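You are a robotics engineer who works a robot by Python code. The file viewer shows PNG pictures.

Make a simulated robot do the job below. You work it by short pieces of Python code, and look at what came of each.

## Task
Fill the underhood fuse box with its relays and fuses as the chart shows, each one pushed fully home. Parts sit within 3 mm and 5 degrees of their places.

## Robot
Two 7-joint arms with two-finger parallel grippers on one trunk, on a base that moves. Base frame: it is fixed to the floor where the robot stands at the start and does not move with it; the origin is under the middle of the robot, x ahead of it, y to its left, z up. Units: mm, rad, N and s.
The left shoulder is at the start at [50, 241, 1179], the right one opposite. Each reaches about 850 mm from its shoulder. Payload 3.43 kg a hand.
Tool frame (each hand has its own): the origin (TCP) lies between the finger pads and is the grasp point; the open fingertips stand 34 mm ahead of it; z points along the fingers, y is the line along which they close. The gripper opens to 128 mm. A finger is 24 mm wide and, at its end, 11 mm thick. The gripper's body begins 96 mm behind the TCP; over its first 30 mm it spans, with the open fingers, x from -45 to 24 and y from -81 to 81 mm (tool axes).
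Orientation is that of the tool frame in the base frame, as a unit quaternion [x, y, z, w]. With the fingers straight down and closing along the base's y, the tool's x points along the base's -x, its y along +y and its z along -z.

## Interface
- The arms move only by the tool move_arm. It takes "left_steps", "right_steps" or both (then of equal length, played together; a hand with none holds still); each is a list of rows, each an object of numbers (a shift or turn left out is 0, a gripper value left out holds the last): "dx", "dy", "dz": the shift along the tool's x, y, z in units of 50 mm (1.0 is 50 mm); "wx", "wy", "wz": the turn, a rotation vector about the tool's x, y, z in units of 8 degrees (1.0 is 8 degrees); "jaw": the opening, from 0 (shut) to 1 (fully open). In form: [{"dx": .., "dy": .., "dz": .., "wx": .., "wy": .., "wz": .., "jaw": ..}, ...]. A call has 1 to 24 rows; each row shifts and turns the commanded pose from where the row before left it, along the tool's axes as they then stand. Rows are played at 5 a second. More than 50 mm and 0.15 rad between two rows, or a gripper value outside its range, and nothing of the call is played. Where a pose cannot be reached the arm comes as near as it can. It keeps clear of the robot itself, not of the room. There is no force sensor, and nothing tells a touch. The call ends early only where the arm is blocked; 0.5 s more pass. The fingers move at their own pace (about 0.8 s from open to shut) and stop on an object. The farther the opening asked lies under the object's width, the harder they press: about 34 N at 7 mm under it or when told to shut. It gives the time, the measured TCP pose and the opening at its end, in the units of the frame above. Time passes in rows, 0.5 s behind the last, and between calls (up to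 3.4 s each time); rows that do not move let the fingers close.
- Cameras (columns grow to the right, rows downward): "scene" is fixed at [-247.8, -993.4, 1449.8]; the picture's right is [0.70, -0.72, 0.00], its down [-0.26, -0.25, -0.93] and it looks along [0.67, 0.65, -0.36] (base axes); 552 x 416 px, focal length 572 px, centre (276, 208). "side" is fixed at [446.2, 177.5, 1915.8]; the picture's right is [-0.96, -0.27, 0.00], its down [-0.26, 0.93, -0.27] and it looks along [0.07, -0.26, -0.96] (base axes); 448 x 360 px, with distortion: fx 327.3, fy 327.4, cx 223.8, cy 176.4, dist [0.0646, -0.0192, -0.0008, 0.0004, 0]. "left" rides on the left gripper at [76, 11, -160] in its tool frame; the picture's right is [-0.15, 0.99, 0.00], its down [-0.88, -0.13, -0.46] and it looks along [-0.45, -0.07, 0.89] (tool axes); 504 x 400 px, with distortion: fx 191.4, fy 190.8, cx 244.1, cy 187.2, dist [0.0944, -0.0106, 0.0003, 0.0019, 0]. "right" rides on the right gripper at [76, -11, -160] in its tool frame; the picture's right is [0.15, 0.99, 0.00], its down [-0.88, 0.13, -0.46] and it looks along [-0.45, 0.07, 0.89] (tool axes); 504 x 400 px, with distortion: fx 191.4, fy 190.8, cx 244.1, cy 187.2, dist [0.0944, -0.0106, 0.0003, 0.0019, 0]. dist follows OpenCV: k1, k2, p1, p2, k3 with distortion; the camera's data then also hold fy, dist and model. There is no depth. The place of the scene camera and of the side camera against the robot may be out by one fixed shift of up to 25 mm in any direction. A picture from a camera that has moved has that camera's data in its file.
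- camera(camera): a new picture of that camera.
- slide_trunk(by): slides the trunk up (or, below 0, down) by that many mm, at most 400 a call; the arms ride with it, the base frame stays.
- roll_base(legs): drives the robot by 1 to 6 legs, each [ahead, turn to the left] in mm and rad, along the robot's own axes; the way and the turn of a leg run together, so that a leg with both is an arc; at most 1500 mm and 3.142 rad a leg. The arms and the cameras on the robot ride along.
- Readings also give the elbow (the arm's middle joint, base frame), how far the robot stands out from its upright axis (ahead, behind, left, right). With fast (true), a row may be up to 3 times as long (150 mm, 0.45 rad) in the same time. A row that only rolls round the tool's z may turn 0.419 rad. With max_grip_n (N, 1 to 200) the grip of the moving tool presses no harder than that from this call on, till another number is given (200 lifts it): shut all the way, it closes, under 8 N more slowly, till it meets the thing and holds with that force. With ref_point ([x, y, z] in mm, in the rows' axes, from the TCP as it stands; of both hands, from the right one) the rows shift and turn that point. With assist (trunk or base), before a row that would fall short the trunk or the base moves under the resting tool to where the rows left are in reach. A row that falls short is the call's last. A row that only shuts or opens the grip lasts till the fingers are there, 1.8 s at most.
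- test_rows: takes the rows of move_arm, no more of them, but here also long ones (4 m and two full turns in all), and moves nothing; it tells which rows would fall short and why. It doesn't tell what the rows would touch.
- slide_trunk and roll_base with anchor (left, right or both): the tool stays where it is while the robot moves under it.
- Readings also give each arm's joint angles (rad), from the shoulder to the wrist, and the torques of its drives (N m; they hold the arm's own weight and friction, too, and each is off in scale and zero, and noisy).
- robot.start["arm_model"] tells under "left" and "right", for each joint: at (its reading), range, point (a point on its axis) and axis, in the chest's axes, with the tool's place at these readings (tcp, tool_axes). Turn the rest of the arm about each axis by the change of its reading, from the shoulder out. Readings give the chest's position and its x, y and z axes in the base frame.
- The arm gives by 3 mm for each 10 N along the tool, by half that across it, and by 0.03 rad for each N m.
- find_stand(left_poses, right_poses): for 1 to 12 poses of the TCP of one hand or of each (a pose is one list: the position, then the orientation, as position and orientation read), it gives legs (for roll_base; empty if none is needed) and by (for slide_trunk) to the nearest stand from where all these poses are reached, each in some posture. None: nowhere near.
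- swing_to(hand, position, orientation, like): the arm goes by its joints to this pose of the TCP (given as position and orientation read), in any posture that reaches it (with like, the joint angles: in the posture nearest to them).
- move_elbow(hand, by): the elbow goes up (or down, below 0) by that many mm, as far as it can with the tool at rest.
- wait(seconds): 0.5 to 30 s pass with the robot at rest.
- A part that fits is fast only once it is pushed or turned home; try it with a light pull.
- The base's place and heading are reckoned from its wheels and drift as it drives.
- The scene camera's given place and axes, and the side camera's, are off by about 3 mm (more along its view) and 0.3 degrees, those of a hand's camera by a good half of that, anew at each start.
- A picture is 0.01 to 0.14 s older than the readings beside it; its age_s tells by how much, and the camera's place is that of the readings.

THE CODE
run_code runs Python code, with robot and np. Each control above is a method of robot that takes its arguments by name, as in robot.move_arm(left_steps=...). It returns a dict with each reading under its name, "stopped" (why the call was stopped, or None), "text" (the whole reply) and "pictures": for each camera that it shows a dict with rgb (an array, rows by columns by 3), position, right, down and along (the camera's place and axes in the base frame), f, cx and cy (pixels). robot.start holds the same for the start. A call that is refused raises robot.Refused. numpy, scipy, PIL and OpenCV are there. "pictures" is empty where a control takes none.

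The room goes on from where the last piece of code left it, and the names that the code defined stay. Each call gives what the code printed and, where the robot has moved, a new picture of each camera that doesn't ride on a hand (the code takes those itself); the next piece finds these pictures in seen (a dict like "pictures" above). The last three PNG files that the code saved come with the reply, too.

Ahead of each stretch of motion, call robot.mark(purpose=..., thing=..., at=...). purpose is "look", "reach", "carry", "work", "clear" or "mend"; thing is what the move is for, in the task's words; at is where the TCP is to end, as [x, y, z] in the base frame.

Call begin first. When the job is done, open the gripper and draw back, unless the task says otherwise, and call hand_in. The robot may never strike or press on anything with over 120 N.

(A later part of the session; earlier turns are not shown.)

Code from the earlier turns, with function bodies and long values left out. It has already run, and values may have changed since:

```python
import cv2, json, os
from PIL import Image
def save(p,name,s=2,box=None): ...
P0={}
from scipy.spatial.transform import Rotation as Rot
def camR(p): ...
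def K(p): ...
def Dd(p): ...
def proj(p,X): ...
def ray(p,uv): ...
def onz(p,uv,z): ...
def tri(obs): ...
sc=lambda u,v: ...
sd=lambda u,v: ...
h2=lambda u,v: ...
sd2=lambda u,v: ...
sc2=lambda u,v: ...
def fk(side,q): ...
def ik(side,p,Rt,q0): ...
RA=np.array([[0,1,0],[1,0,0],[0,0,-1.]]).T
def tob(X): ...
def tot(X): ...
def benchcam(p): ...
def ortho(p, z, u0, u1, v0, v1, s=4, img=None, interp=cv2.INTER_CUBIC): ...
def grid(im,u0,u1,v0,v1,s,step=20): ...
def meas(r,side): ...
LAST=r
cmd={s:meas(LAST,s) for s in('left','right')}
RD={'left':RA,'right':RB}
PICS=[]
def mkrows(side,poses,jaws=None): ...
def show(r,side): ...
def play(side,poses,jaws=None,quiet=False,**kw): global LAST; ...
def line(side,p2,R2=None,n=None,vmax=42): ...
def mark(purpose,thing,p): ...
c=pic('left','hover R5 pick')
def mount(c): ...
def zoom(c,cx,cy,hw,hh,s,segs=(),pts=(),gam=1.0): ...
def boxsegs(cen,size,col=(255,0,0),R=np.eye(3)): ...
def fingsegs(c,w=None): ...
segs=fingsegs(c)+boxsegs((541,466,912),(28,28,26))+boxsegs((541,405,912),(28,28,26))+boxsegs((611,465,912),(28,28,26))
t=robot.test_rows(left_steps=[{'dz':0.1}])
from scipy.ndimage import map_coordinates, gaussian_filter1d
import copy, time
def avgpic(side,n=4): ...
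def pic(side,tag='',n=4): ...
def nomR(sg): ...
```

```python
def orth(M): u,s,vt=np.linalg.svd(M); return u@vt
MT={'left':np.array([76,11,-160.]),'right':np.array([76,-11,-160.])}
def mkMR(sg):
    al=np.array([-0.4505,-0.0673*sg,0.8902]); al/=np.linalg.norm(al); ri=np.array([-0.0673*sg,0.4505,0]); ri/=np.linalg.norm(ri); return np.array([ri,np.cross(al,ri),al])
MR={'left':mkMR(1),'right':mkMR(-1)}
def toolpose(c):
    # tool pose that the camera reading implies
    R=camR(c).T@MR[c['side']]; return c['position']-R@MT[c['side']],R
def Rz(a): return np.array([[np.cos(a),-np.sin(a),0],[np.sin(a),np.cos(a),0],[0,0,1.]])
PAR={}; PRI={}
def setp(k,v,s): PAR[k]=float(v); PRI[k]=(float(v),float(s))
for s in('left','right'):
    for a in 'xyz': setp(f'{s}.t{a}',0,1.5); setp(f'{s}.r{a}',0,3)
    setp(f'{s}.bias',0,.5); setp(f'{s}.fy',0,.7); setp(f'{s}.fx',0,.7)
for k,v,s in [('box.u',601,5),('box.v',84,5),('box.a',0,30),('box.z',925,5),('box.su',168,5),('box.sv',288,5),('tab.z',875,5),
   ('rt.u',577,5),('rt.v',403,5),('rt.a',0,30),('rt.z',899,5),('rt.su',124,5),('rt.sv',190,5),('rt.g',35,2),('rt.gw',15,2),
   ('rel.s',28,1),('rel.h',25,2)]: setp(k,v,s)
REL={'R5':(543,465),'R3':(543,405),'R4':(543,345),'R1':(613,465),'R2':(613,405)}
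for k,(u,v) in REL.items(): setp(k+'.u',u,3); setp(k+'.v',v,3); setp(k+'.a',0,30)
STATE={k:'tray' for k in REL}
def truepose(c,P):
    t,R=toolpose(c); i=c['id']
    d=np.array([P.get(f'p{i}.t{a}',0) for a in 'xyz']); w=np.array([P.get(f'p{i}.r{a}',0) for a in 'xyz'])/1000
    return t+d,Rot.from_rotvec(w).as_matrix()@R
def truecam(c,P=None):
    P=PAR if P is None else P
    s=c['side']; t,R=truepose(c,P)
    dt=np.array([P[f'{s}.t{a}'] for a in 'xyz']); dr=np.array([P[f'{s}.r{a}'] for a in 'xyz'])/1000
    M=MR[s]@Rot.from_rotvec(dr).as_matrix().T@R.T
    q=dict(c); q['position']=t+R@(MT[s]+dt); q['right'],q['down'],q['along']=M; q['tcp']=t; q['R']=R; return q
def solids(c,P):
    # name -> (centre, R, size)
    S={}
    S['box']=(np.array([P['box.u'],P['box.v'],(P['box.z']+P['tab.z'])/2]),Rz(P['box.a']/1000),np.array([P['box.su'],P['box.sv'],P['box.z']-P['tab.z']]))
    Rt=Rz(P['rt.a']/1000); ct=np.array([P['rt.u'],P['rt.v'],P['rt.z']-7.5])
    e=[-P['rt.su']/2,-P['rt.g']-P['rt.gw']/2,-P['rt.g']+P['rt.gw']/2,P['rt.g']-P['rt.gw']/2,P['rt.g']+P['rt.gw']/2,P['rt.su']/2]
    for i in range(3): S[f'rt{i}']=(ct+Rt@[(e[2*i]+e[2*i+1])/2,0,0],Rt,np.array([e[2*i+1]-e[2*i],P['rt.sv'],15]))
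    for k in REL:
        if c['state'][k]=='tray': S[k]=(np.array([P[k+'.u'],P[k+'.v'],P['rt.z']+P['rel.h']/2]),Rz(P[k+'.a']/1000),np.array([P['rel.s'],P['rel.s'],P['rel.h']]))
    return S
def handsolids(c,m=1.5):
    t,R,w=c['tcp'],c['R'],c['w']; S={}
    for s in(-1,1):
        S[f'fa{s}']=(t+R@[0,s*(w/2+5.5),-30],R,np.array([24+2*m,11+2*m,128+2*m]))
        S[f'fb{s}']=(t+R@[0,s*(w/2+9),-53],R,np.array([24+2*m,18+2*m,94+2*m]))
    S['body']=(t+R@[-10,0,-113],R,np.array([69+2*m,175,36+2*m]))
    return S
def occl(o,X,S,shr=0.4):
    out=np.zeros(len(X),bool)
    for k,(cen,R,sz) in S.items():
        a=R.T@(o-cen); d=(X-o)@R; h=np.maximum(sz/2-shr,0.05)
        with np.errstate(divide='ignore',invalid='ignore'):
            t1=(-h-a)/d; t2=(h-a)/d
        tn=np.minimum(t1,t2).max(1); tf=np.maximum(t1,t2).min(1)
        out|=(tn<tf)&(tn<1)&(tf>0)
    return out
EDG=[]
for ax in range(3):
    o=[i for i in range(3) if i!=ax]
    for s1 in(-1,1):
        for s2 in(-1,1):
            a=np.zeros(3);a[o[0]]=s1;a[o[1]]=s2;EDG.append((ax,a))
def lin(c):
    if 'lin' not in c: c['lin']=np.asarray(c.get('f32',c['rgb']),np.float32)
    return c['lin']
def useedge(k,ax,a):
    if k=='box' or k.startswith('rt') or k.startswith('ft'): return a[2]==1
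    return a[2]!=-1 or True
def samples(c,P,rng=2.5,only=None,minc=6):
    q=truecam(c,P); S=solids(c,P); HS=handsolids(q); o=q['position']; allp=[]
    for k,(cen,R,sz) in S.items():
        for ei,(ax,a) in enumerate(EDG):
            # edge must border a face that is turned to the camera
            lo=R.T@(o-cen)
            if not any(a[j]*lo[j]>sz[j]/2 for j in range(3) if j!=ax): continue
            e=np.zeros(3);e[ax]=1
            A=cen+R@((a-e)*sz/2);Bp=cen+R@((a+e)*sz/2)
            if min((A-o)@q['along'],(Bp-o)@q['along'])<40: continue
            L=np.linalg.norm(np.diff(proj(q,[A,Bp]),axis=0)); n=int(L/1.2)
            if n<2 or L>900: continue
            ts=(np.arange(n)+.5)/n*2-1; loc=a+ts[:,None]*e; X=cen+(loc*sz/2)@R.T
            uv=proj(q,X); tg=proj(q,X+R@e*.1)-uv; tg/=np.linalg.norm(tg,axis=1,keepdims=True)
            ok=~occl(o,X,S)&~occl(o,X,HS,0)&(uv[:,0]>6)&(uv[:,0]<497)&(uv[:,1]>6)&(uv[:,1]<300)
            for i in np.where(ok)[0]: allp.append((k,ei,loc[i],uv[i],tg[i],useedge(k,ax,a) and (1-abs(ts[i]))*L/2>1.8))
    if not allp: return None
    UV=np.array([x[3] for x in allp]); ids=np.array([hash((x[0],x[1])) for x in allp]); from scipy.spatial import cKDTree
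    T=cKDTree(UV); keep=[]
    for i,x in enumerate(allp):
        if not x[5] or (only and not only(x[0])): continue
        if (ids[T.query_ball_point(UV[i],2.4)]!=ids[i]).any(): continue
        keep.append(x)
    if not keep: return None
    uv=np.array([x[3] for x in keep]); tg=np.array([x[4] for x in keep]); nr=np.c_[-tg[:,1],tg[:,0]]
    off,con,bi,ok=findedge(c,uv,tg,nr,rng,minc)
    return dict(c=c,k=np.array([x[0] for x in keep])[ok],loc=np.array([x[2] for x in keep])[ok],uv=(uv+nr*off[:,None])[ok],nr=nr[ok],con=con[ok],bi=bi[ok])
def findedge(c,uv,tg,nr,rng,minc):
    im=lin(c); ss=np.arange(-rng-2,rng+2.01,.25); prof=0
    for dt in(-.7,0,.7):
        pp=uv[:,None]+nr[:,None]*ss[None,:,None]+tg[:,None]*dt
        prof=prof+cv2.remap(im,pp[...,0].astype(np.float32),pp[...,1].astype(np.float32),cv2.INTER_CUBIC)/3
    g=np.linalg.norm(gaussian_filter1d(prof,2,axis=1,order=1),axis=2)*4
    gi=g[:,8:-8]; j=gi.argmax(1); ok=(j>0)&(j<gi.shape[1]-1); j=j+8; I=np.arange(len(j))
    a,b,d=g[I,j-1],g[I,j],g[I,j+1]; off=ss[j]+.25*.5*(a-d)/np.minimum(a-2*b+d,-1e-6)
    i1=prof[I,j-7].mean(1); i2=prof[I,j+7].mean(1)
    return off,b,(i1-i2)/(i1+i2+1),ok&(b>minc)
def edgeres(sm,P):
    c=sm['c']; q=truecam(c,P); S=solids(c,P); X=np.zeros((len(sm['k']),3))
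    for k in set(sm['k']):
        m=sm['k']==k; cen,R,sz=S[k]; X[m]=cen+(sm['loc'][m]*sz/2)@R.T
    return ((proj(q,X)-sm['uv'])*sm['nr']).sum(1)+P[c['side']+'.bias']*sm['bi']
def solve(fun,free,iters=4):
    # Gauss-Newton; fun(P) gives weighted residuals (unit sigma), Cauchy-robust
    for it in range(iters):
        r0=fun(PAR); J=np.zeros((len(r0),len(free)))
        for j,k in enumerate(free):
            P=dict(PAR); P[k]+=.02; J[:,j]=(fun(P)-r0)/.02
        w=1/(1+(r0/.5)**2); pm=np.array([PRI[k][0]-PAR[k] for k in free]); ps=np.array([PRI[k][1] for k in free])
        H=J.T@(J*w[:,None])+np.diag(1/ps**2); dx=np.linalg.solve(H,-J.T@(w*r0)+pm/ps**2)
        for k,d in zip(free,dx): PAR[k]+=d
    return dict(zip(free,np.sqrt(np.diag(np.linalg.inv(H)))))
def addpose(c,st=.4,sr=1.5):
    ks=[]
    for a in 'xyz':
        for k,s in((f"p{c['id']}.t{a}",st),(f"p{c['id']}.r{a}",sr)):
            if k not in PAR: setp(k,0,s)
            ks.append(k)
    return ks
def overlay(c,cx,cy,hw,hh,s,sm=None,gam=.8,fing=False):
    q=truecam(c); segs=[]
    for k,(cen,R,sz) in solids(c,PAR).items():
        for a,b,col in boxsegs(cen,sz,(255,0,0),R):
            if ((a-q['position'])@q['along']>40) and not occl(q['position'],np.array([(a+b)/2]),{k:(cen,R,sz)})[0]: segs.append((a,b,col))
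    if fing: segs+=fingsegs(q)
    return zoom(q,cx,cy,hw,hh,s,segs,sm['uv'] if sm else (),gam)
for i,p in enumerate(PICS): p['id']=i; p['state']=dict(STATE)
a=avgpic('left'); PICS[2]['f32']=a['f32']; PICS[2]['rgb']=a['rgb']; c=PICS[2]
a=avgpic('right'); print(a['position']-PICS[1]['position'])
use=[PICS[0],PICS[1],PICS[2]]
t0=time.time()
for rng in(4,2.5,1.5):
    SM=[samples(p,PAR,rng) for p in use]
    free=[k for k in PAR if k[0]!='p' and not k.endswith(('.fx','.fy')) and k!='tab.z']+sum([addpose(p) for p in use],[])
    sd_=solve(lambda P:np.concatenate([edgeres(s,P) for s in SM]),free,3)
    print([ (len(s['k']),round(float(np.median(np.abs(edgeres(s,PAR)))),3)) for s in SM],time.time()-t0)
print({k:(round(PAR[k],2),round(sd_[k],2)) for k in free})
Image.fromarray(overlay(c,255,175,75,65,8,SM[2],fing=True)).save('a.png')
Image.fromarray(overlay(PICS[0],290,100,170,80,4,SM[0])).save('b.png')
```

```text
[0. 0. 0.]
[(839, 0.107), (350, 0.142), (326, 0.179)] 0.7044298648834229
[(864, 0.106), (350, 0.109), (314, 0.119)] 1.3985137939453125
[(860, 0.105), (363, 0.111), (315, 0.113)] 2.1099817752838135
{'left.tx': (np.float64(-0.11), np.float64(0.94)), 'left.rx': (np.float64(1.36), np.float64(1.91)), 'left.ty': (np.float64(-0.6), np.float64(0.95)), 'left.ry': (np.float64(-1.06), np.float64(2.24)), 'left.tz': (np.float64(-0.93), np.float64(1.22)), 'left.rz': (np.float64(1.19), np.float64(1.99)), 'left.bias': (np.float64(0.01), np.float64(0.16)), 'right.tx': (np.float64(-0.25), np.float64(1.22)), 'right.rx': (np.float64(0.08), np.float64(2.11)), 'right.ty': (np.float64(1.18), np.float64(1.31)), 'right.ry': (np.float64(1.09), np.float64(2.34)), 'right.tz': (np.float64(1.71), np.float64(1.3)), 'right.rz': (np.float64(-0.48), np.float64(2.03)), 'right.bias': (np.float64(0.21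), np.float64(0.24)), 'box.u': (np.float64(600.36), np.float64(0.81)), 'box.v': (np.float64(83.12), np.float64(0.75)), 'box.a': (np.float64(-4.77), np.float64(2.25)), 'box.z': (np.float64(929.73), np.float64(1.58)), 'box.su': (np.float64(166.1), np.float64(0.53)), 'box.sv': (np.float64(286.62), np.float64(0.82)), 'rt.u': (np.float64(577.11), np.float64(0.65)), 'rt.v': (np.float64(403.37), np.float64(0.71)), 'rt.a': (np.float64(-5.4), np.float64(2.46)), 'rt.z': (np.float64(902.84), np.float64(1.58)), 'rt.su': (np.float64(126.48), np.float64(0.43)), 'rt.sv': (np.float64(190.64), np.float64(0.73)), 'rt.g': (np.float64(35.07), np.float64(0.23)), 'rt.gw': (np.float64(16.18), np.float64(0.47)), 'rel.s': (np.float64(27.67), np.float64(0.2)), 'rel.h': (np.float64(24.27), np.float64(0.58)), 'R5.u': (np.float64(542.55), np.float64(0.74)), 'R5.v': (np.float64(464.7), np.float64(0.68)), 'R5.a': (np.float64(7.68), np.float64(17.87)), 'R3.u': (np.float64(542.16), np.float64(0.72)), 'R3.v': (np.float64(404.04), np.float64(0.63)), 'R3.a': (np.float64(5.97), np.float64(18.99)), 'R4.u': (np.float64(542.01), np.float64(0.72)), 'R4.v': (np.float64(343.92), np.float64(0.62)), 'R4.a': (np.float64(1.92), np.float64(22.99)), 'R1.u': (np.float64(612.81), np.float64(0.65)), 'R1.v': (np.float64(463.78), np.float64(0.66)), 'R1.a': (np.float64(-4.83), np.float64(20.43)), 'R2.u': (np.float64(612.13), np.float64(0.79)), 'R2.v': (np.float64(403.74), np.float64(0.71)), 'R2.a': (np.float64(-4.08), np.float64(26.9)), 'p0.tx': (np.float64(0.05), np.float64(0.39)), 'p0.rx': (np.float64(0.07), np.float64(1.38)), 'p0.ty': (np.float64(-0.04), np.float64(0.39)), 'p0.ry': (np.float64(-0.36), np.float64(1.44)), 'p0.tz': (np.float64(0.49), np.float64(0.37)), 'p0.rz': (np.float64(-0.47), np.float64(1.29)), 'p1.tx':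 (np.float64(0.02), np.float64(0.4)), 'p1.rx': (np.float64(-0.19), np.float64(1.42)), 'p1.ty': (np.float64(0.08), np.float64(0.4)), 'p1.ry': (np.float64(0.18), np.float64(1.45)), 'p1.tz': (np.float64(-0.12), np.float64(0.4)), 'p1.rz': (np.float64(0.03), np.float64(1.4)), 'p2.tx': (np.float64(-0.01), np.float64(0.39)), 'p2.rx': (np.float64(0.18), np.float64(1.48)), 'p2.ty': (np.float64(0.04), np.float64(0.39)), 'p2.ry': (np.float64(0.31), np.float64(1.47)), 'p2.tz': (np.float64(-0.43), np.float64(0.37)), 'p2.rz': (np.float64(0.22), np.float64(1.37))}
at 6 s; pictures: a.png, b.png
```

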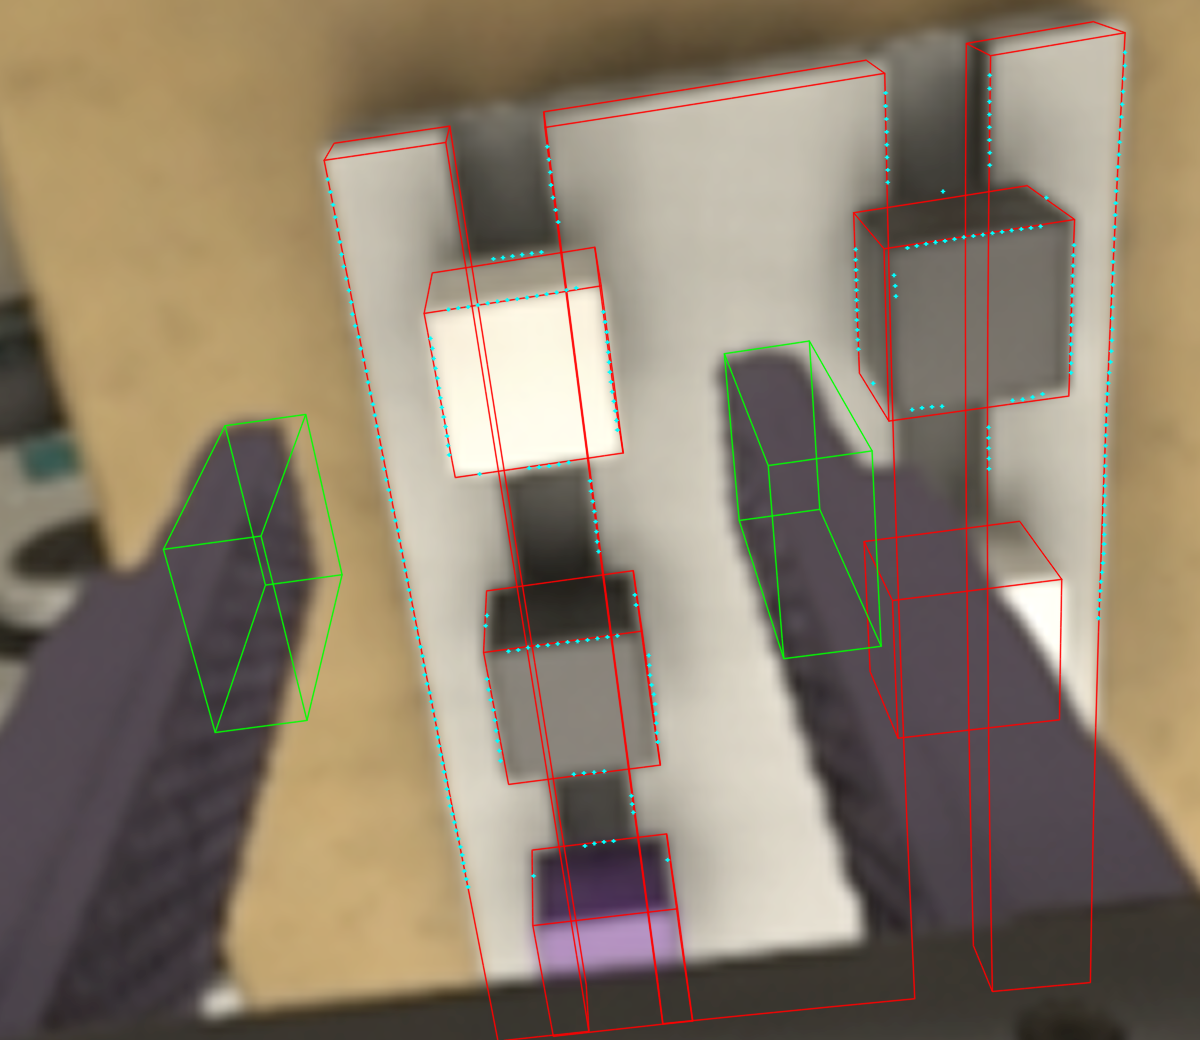

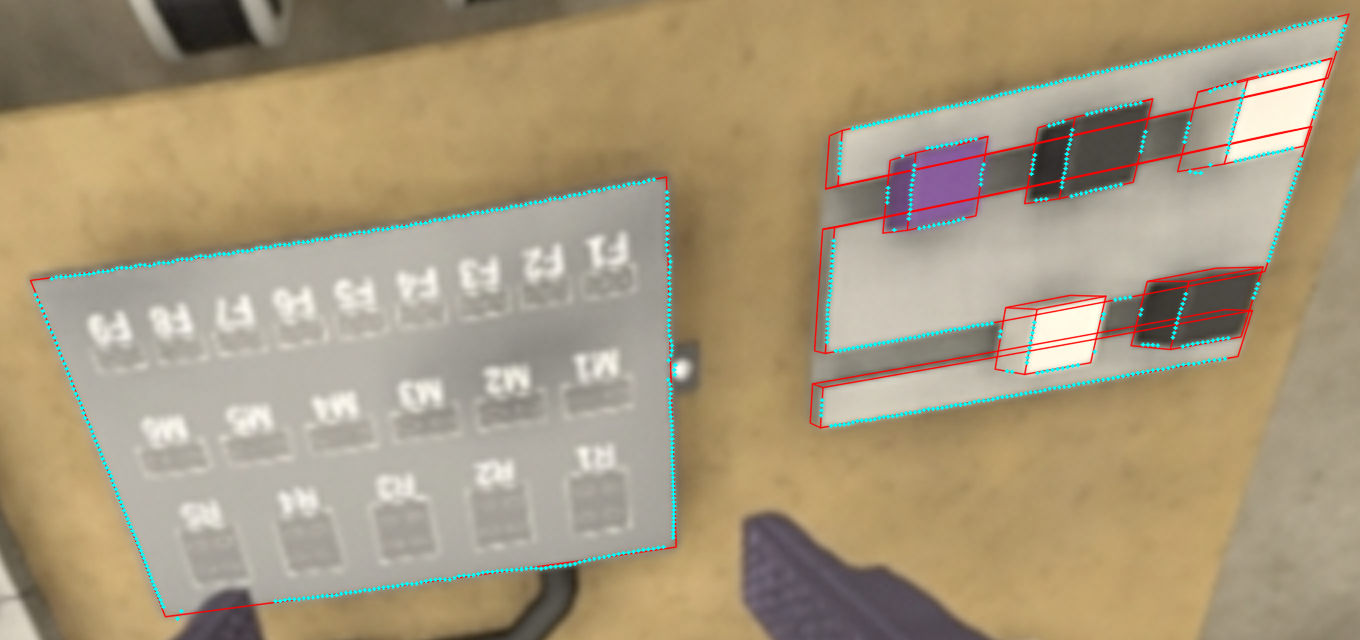

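```python
for s in('left','right'):
    setp(s+'.fd',0.5,1); setp(s+'.fd2',0.5,1); setp(s+'.fo',11,1);setp(s+'.ft',33.5,.5)
def fingpts(c,P,spec):
    s=c['side']; w=c['w']+P.get(f"p{c['id']}.w",0); out=[]
    for kind,sg,t in spec:
        if kind==0: out.append([-12,sg*(w/2+P[s+'.fd']),t])
        elif kind==1: out.append([t,sg*(w/2+P[s+'.fd2']),34])
        elif kind==2: out.append([12,sg*(w/2+P[s+'.fo']),t])
        else: out.append([11.5,sg*(w/2+t),P[s+'.ft']])
    return np.array(out,float)
def toolcam(c,P):
    s=c['side']; dt=np.array([P[f'{s}.t{a}'] for a in 'xyz']); dr=np.array([P[f'{s}.r{a}'] for a in 'xyz'])/1000
    q=dict(c); q['position']=MT[s]+dt; q['right'],q['down'],q['along']=MR[s]@Rot.from_rotvec(dr).as_matrix().T; return q
def fsamples(c,P,rng=2.5):
    spec=[]
    for sg in(-1,1):
        spec+=[(0,sg,t) for t in np.arange(-30,28,2.)]+[(1,sg,t) for t in np.arange(-8,8.1,2)]+[(2,sg,t) for t in np.arange(4,28,3.)]+[(3,sg,t) for t in(4,5.5,7)]
    q=toolcam(c,P); uv=proj(q,fingpts(c,P,spec)); tg=proj(q,fingpts(c,P,[(k,s,t+.1) for k,s,t in spec]))-uv; tg/=np.linalg.norm(tg,axis=1,keepdims=True); nr=np.c_[-tg[:,1],tg[:,0]]
    off,con,bi,ok=findedge(c,uv,tg,nr,rng,12)
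    return dict(c=c,spec=[s for s,o in zip(spec,ok) if o],uv=(uv+nr*off[:,None])[ok],nr=nr[ok],bi=bi[ok])
def fres(sm,P):
    c=sm['c']; return ((proj(toolcam(c,P),fingpts(c,P,sm['spec']))-sm['uv'])*sm['nr']).sum(1)+P[c['side']+'.bias']*sm['bi']
def pr(keys,sd_): print(', '.join(f'{k} {PAR[k]:.2f}±{sd_[k]:.2f}' for k in keys))
for rng in(3.5,2,1.5):
    SM=[samples(p,PAR,1.5) for p in use]; FS=[fsamples(p,PAR,rng) for p in use]
    free=[k for k in PAR if k[0]!='p' and not k.endswith(('.fx','.fy')) and k!='tab.z']+sum([addpose(p) for p in use],[])
    sd_=solve(lambda P:np.concatenate([edgeres(s,P) for s in SM]+[fres(s,P) for s in FS]),free,3)
    print([(len(s['uv']),round(float(np.median(np.abs(fres(s,PAR)))),3)) for s in FS])
pr(free,sd_)
for s in FS:
    rs=fres(s,PAR); sp=np.array(s['spec'])
    print([ (k,sg,round(float(np.median(rs[(sp[:,0]==k)&(sp[:,1]==sg)])),2)) for k in range(4) for sg in(-1,1) if ((sp[:,0]==k)&(sp[:,1]==sg)).any()])
Image.fromarray(overlay(c,255,175,75,65,8,FS[2],fing=True)).save('a.png')
print('true tcp',truecam(c)['tcp'],'cmd',cmd['left'][0],'read',c['tcp'])
```

```text
[(97, 0.195), (74, 0.145), (98, 0.104)]
[(98, 0.166), (73, 0.136), (98, 0.099)]
[(98, 0.165), (70, 0.136), (98, 0.097)]
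left.tx -0.73±0.49, left.rx 2.99±1.53, left.ty 1.62±0.33, left.ry -1.98±1.98, left.tz -0.13±0.84, left.rz 1.43±1.53, left.bias 0.01±0.16, right.tx -0.37±0.64, right.rx 0.12±1.81, right.ty 0.51±0.39, right.ry 0.29±2.19, right.tz 1.10±1.09, right.rz -0.06±1.70, right.bias 0.33±0.21, box.u 601.68±0.53, box.v 83.98±0.49, box.a -5.50±1.85, box.z 928.39±1.04, box.su 166.48±0.42, box.sv 287.49±0.56, rt.u 578.43±0.40, rt.v 403.46±0.61, rt.a -5.92±2.10, rt.z 902.93±1.10, rt.su 126.05±0.35, rt.sv 189.74±0.58, rt.g 34.98±0.22, rt.gw 16.21±0.45, rel.s 27.49±0.18, rel.h 24.50±0.58, R5.u 544.02±0.43, R5.v 464.36±0.48, R5.a 5.93±17.76, R3.u 543.58±0.43, R3.v 404.02±0.49, R3.a 5.21±18.96, R4.u 543.32±0.47, R4.v 344.22±0.50, R4.a 0.93±22.96, R1.u 614.06±0.46, R1.v 463.44±0.49, R1.a -4.70±20.39, R2.u 613.37±0.61, R2.v 403.87±0.60, R2.a -6.79±26.56, left.fd 1.08±0.20, left.fd2 1.03±0.27, left.fo 10.17±0.34, left.ft 33.54±0.48, right.fd 0.52±0.39, right.fd2 0.38±0.42, right.fo 9.99±0.66, right.ft 33.59±0.49, p0.tx 0.17±0.37, p0.rx -0.98±1.29, p0.ty -0.22±0.38, p0.ry -0.78±1.38, p0.tz 0.54±0.36, p0.rz -0.93±1.22, p1.tx 0.06±0.39, p1.rx 0.07±1.36, p1.ty 0.18±0.39, p1.ry 0.15±1.41, p1.tz -0.13±0.39, p1.rz -0.16±1.33, p2.tx -0.31±0.36, p2.rx 0.36±1.48, p2.ty 0.13±0.39, p2.ry 0.57±1.46, p2.tz -0.46±0.37, p2.rz -0.01±1.36
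[(0, -1, 0.17), (0, 1, 0.05), (1, -1, 0.36), (1, 1, -0.01), (2, -1, -0.43), (2, 1, 0.3), (3, -1, -0.22), (3, 1, 0.1)]
[(0, -1, -0.04), (0, 1, -0.03), (1, -1, -0.1), (1, 1, -0.13), (2, -1, 0.42), (2, 1, 0.37), (3, -1, -0.42), (3, 1, 0.27)]
[(0, -1, -0.06), (0, 1, 0.05), (1, -1, 0.03), (1, 1, 0.21), (2, -1, -0.01), (2, 1, -0.53), (3, -1, -0.19), (3, 1, -0.05)]
true tcp [ 542.49  466.11 1000.09] cmd [ 541.  466. 1000.] read [ 541.77  467.11 1000.1 ]
at 6 s; pictures: a.png
```

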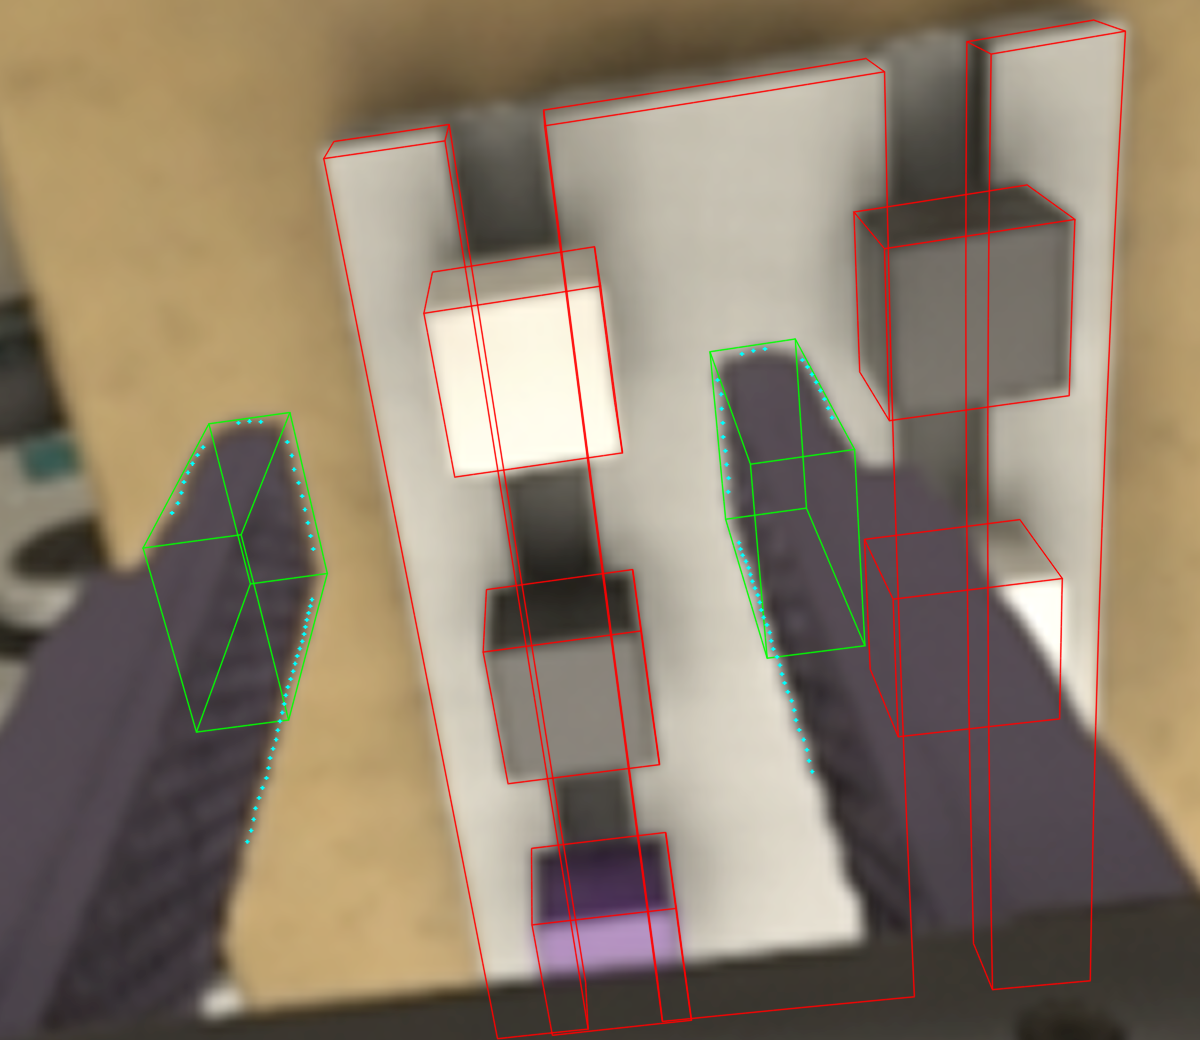

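```python
def rerr(R,side): return 1000*Rot.from_matrix(R@RD[side].T).as_rotvec()
q=truecam(c); print('rot true',rerr(q['R'],'left'),'cam',rerr(toolpose(c)[1],'left'))
RL=Rz(-.007)@RA
poses=line('left',[542.6,464.3,947.4],RL,n=4)
r=play('left',poses,[42]*4)
c=pic('left','at R5 pick')
def track(c,rngs=(3,1.5),extra=(),st=.4,sr=1.5,only=None):
    free=addpose(c,st,sr)+list(extra)
    for rng in rngs:
        sm=samples(c,PAR,rng,only); sd_=solve(lambda P:edgeres(sm,P),free,3)
    c['sm']=sm; q=truecam(c)
    print('n',len(sm['k']),'med',round(float(np.median(np.abs(edgeres(sm,PAR)))),3),'true tcp',q['tcp'],'true-cmd',q['tcp']-c['cmd'][0],'cam-cmd',toolpose(c)[0]-c['cmd'][0],'rot',rerr(q['R'],c['side']),'tip',q['tcp']+34*q['R'][:,2])
    if extra: pr(extra,sd_)
    return q
q=track(c)
Image.fromarray(overlay(c,255,160,75,65,8,c['sm'],fing=True)).save('a.png')
```

```text
rot true [-2.61  3.22  0.47] cam [-2.96  2.64  0.48]
left t 7.5 p [542.56 466.98 946.6 ] dp [-0.04  2.68 -0.8 ] rot(mrad) [ 5.57  1.   -9.4 ] w 42.0 stopped None
n 388 med 0.176 true tcp [543.06 465.6  946.69] true-cmd [ 0.46  1.3  -0.71] cam-cmd [ 0.68  2.22 -0.75] rot [ 5.91  2.08 -9.29] tip [542.99 465.8  912.69]
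at 8 s; pictures: scene, side, a.png
```

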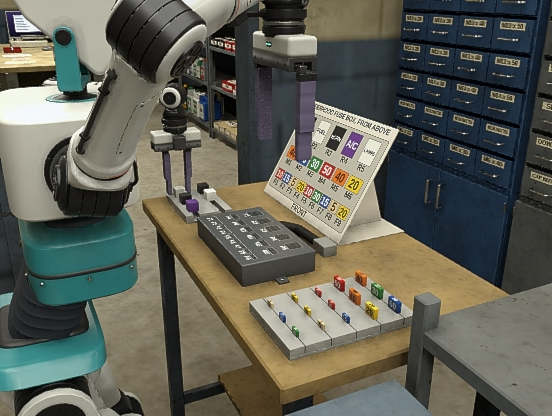

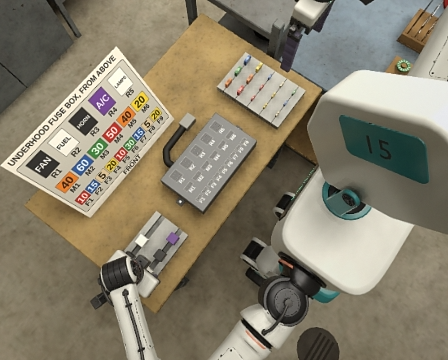

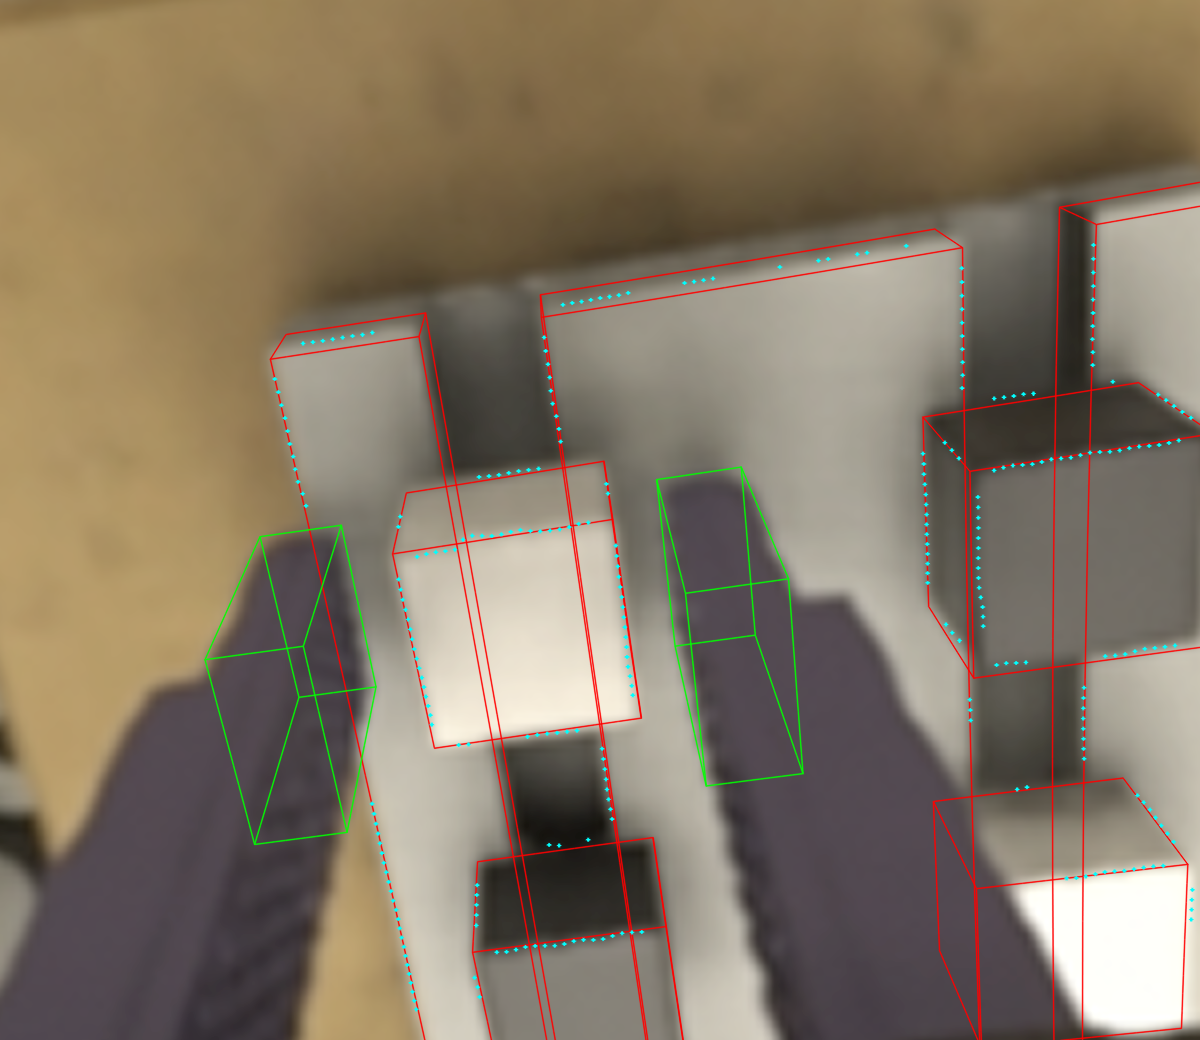

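```python
setp('rel.r',1,1)
def rad(k,P):
    if k in REL: return P['rel.r']
    if k[0]=='M': return P['M.r']
    if k[0]=='F': return P['F.r']
    return 0
def edgeres(sm,P):
    c=sm['c']; q=truecam(c,P); S=solids(c,P); X=np.zeros((len(sm['k']),3))
    if 'grp' not in sm: sm['grp']={k:np.where(sm['k']==k)[0] for k in set(sm['k'])}
    for k,m in sm['grp'].items():
        cen,R,sz=S[k]; loc=sm['loc'][m]; Y=loc*sz/2; r=rad(k,P)
        if r!=0:
            sg=np.where(np.abs(loc)>.9999,np.sign(loc),0); v=(R.T@(q['position']-cen)-Y)*np.abs(sg); v/=np.linalg.norm(v,axis=1,keepdims=True)
            n=sg/np.sqrt(2); sil=((v*sg)>0).sum(1)==1
            n2=n-v*(n*v).sum(1,keepdims=True); n2/=np.linalg.norm(n2,axis=1,keepdims=True)+1e-9
            n=np.where(sil[:,None],n2,n); Y=Y+r*(n-sg)
        X[m]=cen+Y@R.T
    return ((proj(q,X)-sm['uv'])*sm['nr']).sum(1)+P[c['side']+'.bias']*sm['bi']
def BA(use,free0,rngs=(2,1.5),verbose=True,fing=True):
    for rng in rngs:
        for p in use: p['sm']=samples(p,PAR,rng); p['fs']=fsamples(p,PAR,1.5) if (fing and p['w']>35) else None
        free=list(free0)+sum([addpose(p) for p in use],[])
        def each(p,P): return np.concatenate([edgeres(p['sm'],P)]+([fres(p['fs'],P)] if p['fs'] else [])+[f(p,P) for f in EXTRA])
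        for it in range(3):
            rs=[each(p,PAR) for p in use]; ix=np.cumsum([0]+[len(x) for x in rs]); r0=np.concatenate(rs); J=np.zeros((len(r0),len(free)))
            for j,k in enumerate(free):
                P=dict(PAR); P[k]+=.02
                for i,p in enumerate(use):
                    if k[0]=='p' and k[1].isdigit() and not k.startswith(f"p{p['id']}."): continue
                    if k.startswith(('left','right')) and not k.startswith(p['side']): continue
                    J[ix[i]:ix[i+1],j]=(each(p,P)-rs[i])/.02
            w=1/(1+(r0/.4)**2); pm=np.array([PRI[k][0]-PAR[k] for k in free]); ps=np.array([PRI[k][1] for k in free])
            H=J.T@(J*w[:,None])+np.diag(1/ps**2); dx=np.linalg.solve(H,-J.T@(w*r0)+pm/ps**2)
            for k,d in zip(free,dx): PAR[k]+=d
    sd_=dict(zip(free,np.sqrt(np.diag(np.linalg.inv(H)))))
    if verbose:
        pr(free0,sd_)
        for p in use: print(p['id'],p['tag'],len(p['sm']['k']),round(float(np.median(np.abs(edgeres(p['sm'],PAR)))),3),np.array([PAR[f"p{p['id']}.{a}"] for a in('tx','ty','tz','rx','ry','rz')]))
    return sd_
EXTRA=[]
def glob(pref): return [k for k in PAR if k.startswith(tuple(pref)) and not k.endswith(('.fx','.fy'))]
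BA(PICS[:4],glob(['left','right','box','rt.','rel','R']))
q=truecam(c); print('tcp',q['tcp'],rerr(q['R'],'left'),'relay in tool',q['R'].T@(solids(c,PAR)['R5'][0]-q['tcp']))
Image.fromarray(overlay(c,255,160,75,65,8,c['sm'],fing=True)).save('a.png')
```

```text
left.tx -1.10±0.45, left.rx 1.87±1.42, left.ty 1.41±0.30, left.ry -1.42±1.87, left.tz 0.33±0.78, left.rz 1.55±1.47, left.bias -0.03±0.14, right.tx -0.34±0.66, right.rx 0.31±1.80, right.ty 0.54±0.39, right.ry 0.27±2.19, right.tz 1.17±1.10, right.rz -0.01±1.70, right.bias 0.32±0.22, box.u 601.86±0.51, box.v 84.35±0.46, box.a -5.33±1.84, box.z 927.40±1.01, box.su 166.64±0.43, box.sv 287.81±0.56, rt.u 578.65±0.30, rt.v 404.65±0.35, rt.a -5.80±1.89, rt.z 901.56±0.96, rt.su 126.50±0.31, rt.sv 190.44±0.44, rt.g 35.07±0.15, rt.gw 16.19±0.30, rel.s 27.50±0.22, rel.h 25.73±0.37, R5.u 544.09±0.32, R5.v 464.81±0.38, R5.a 10.34±14.48, R3.u 543.67±0.34, R3.v 404.28±0.41, R3.a 7.01±17.43, R4.u 543.46±0.43, R4.v 344.53±0.49, R4.a 1.31±23.61, R1.u 614.42±0.33, R1.v 463.92±0.38, R1.a -2.80±13.61, R2.u 613.95±0.45, R2.v 404.45±0.45, R2.a -4.10±24.77, left.fd 0.89±0.16, left.fd2 0.84±0.22, left.fo 10.16±0.28, left.ft 33.49±0.47, right.fd 0.53±0.41, right.fd2 0.36±0.42, right.fo 10.08±0.69, right.ft 33.58±0.49, rel.r 0.81±0.51
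0 start 864 0.117 [ 0.16 -0.15  0.56 -0.73 -0.81 -0.73]
1 start 361 0.149 [ 0.07  0.15 -0.13 -0.02  0.12 -0.14]
2 hover R5 pick 335 0.109 [-0.23  0.44 -0.47  0.67  0.59  0.23]
3 at R5 pick 430 0.107 [-0.09 -0.4   0.   -0.18 -0.2  -0.58]
tcp [543.19 466.12 946.65] [ 6.22  2.32 -9.12] relay in tool [-1.5   0.99 32.21]
at 8 s; pictures: a.png
```

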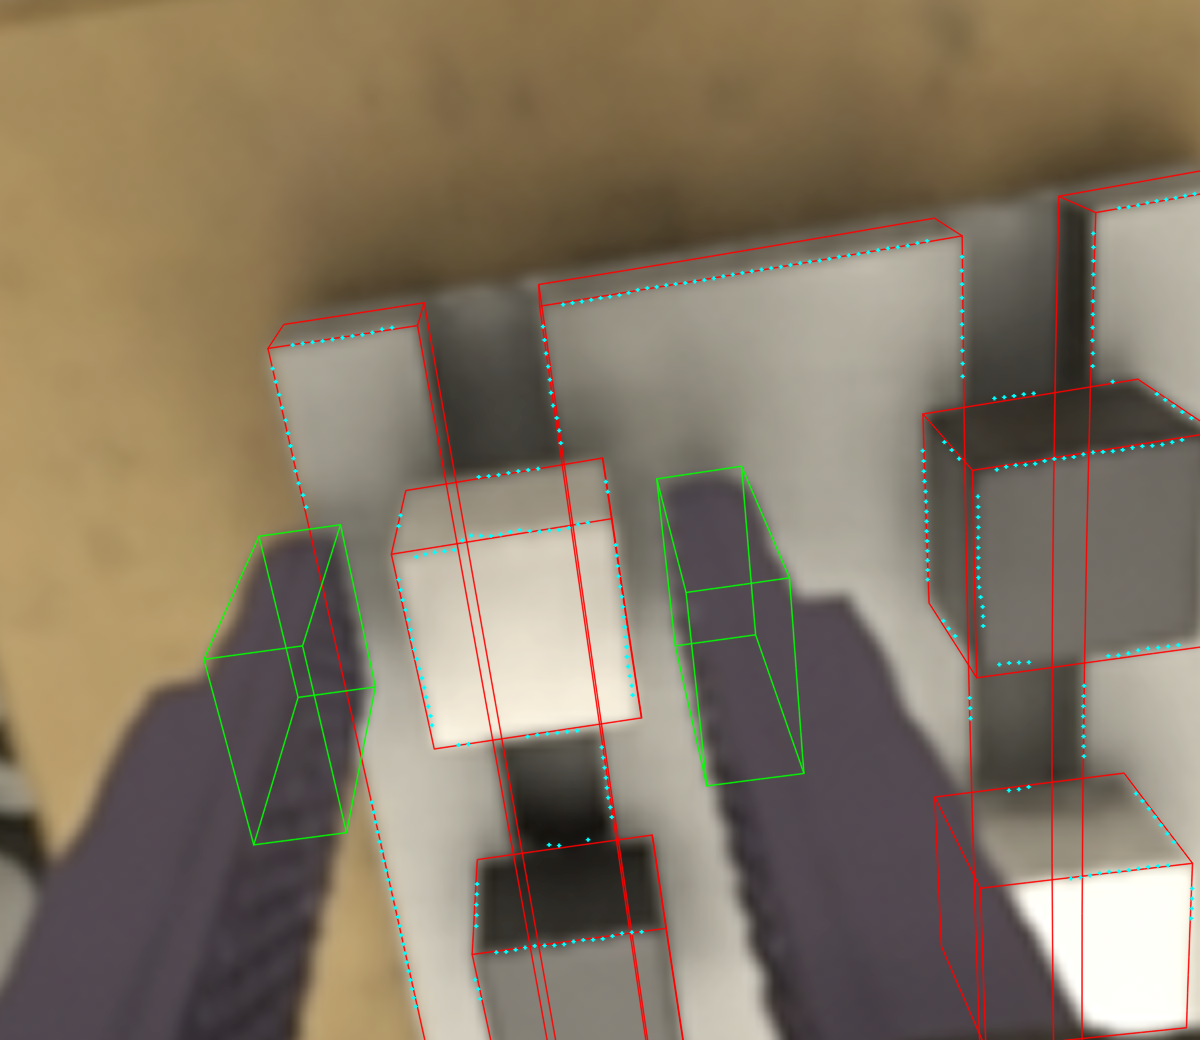

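```python
p,R=cmd['left']; p2=p+[0.9,-1.0,0]
r=play('left',[(p2,R),(p2,R)],[30,0])
c=pic('left','closed R5')
q=track(c,extra=())
print('relay in tool',q['R'].T@(solids(c,PAR)['R5'][0]-q['tcp']))
Image.fromarray(overlay(c,255,160,75,65,8,c['sm'],fing=True)).save('a.png')
```

```text
left t 8.4 p [543.19 463.58 946.5 ] dp [-0.31  0.28 -0.9 ] rot(mrad) [ -1.     5.57 -11.05] w 26.8 stopped None
n 400 med 0.135 true tcp [543.7  464.46 946.77] true-cmd [ 0.2   1.16 -0.63] cam-cmd [-0.81  1.08 -0.59] rot [-0.56  4.81 -7.79] tip [543.54 464.44 912.77]
relay in tool [ 0.37  0.55 32.35]
at 8 s; pictures: scene, side, a.png
```

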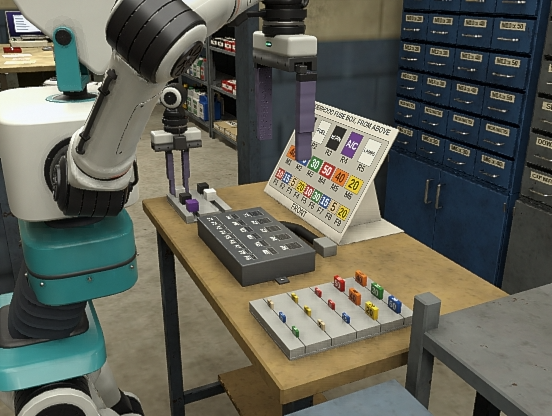

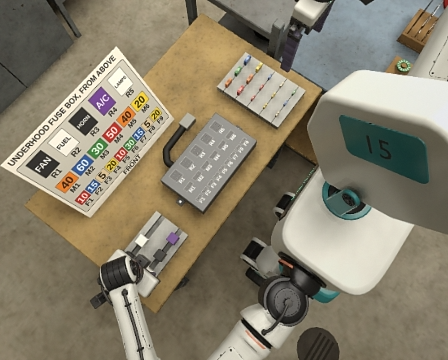

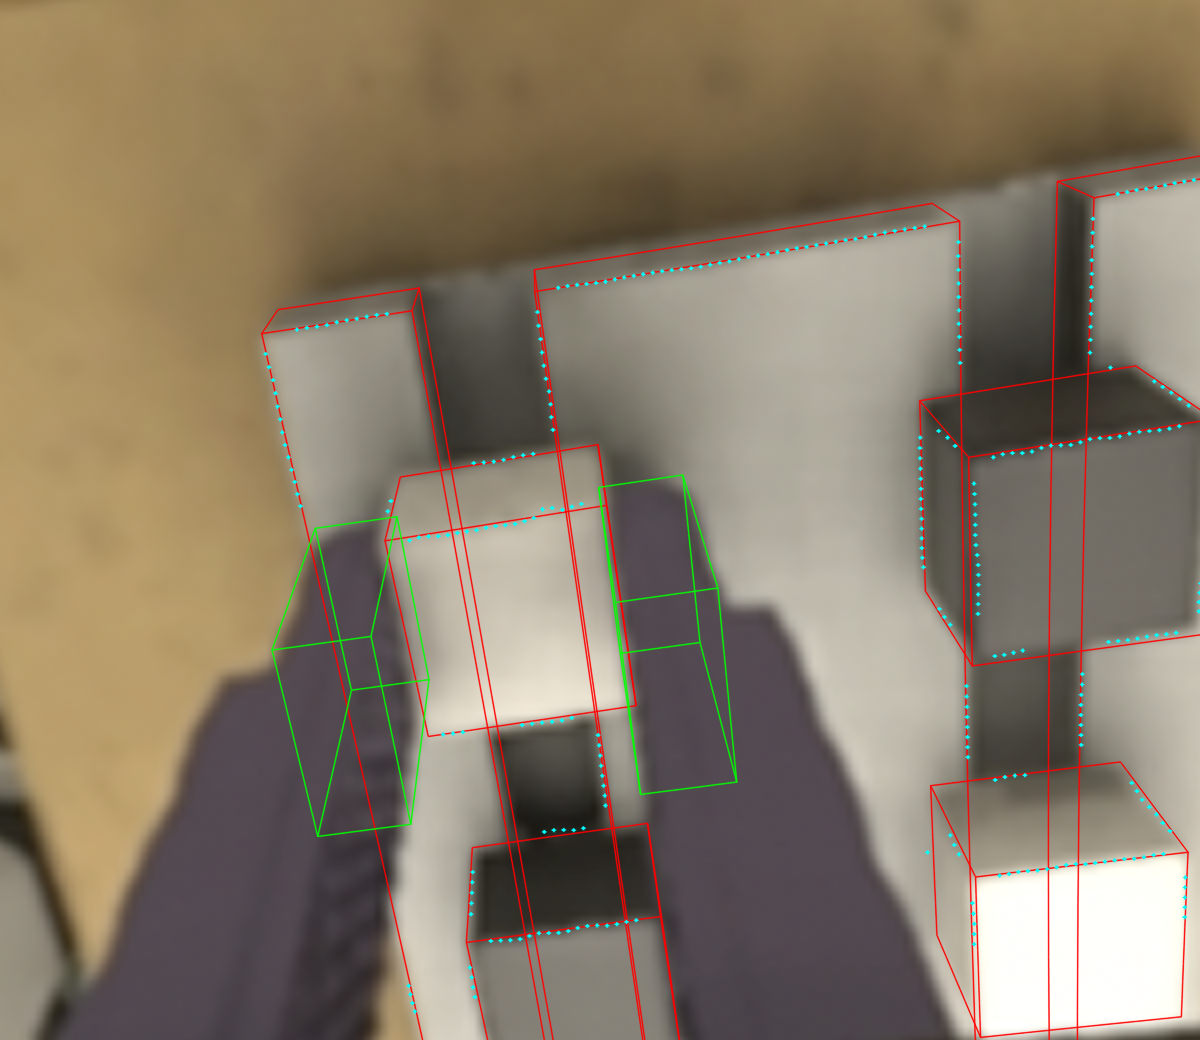

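```python
HELD={}
HELD['left']=dict(k='R5',p=np.array([0.37,0.0,32.35]),R=q['R'].T@Rz(PAR['rt.a']/1000))
def arcpath(side,p2,ztop,R2=None,rise=18,vmax=46):
    # straight up by `rise`, over at ztop, and down onto p2, with rounded corners
    p,R=cmd[side]; p2=np.array(p2,float); R2=R if R2 is None else R2
    d=p2[:2]-p[:2]; L=np.linalg.norm(d); e=np.r_[d/L,0]; up=np.array([0,0,1.])
    A=p+up*rise; top1=np.r_[p[:2],ztop]; top2=np.r_[p2[:2],ztop]; r1=min(L/2.2,45)
    t=np.linspace(0,1,30)[:,None]; bez=lambda a,b,c_:(1-t)**2*a+2*t*(1-t)*b+t**2*c_
    pts=np.vstack([p,bez(A,top1,top1+e*r1),bez(top2-e*r1,top2,p2)])
    s=np.r_[0,np.cumsum(np.linalg.norm(np.diff(pts,axis=0),axis=1))]; T=s[-1]
    for n in range(3,25):
        k=np.arange(1,n+1); st=np.minimum(np.minimum(rise*.9+12*(k-1),12+14*(n-k)),vmax)
        if st.sum()>=T: break
    a=np.cumsum(st)/st.sum(); w=Rot.from_matrix(R.T@R2).as_rotvec()
    return [(np.array([np.interp(x*T,s,pts[:,j]) for j in range(3)]),R@Rot.from_rotvec(w*x).as_matrix()) for x in a]
poses=arcpath('left',[653,-21,1000],1012,rise=22)
print(np.array([p for p,_ in poses])); print(robot.test_rows(left_steps=mkrows('left',poses))['text'])
mark('carry','white relay to R5',[654,-21,972])
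r=play('left',poses); STATE['R5']='hand'
c=pic('left','hover R5'); save(c,'a.png',2.5)
Image.fromarray(zoom(c,255,130,100,85,6)).save('b.png')
```

```text
[[ 543.5   463.3   965.91]
 [ 544.8   457.54  994.63]
 [ 552.56  423.24 1011.9 ]
 [ 562.04  381.3  1012.  ]
 [ 571.52  339.36 1012.  ]
 [ 581.    297.42 1012.  ]
 [ 590.49  255.48 1012.  ]
 [ 599.97  213.55 1012.  ]
 [ 609.45  171.61 1012.  ]
 [ 618.93  129.67 1012.  ]
 [ 628.42   87.73 1012.  ]
 [ 637.9    45.79 1012.  ]
 [ 646.14    9.33 1011.66]
 [ 651.41  -13.96 1007.68]
 [ 653.    -21.   1000.  ]]
every row is in reach
left t 11.9 p [653.49 -20.42 999.7 ] dp [ 0.49  0.58 -0.3 ] rot(mrad) [  1.14   1.64 -11.05] w 26.8 stopped None
at 12 s; pictures: scene, side, a.png, b.png
```

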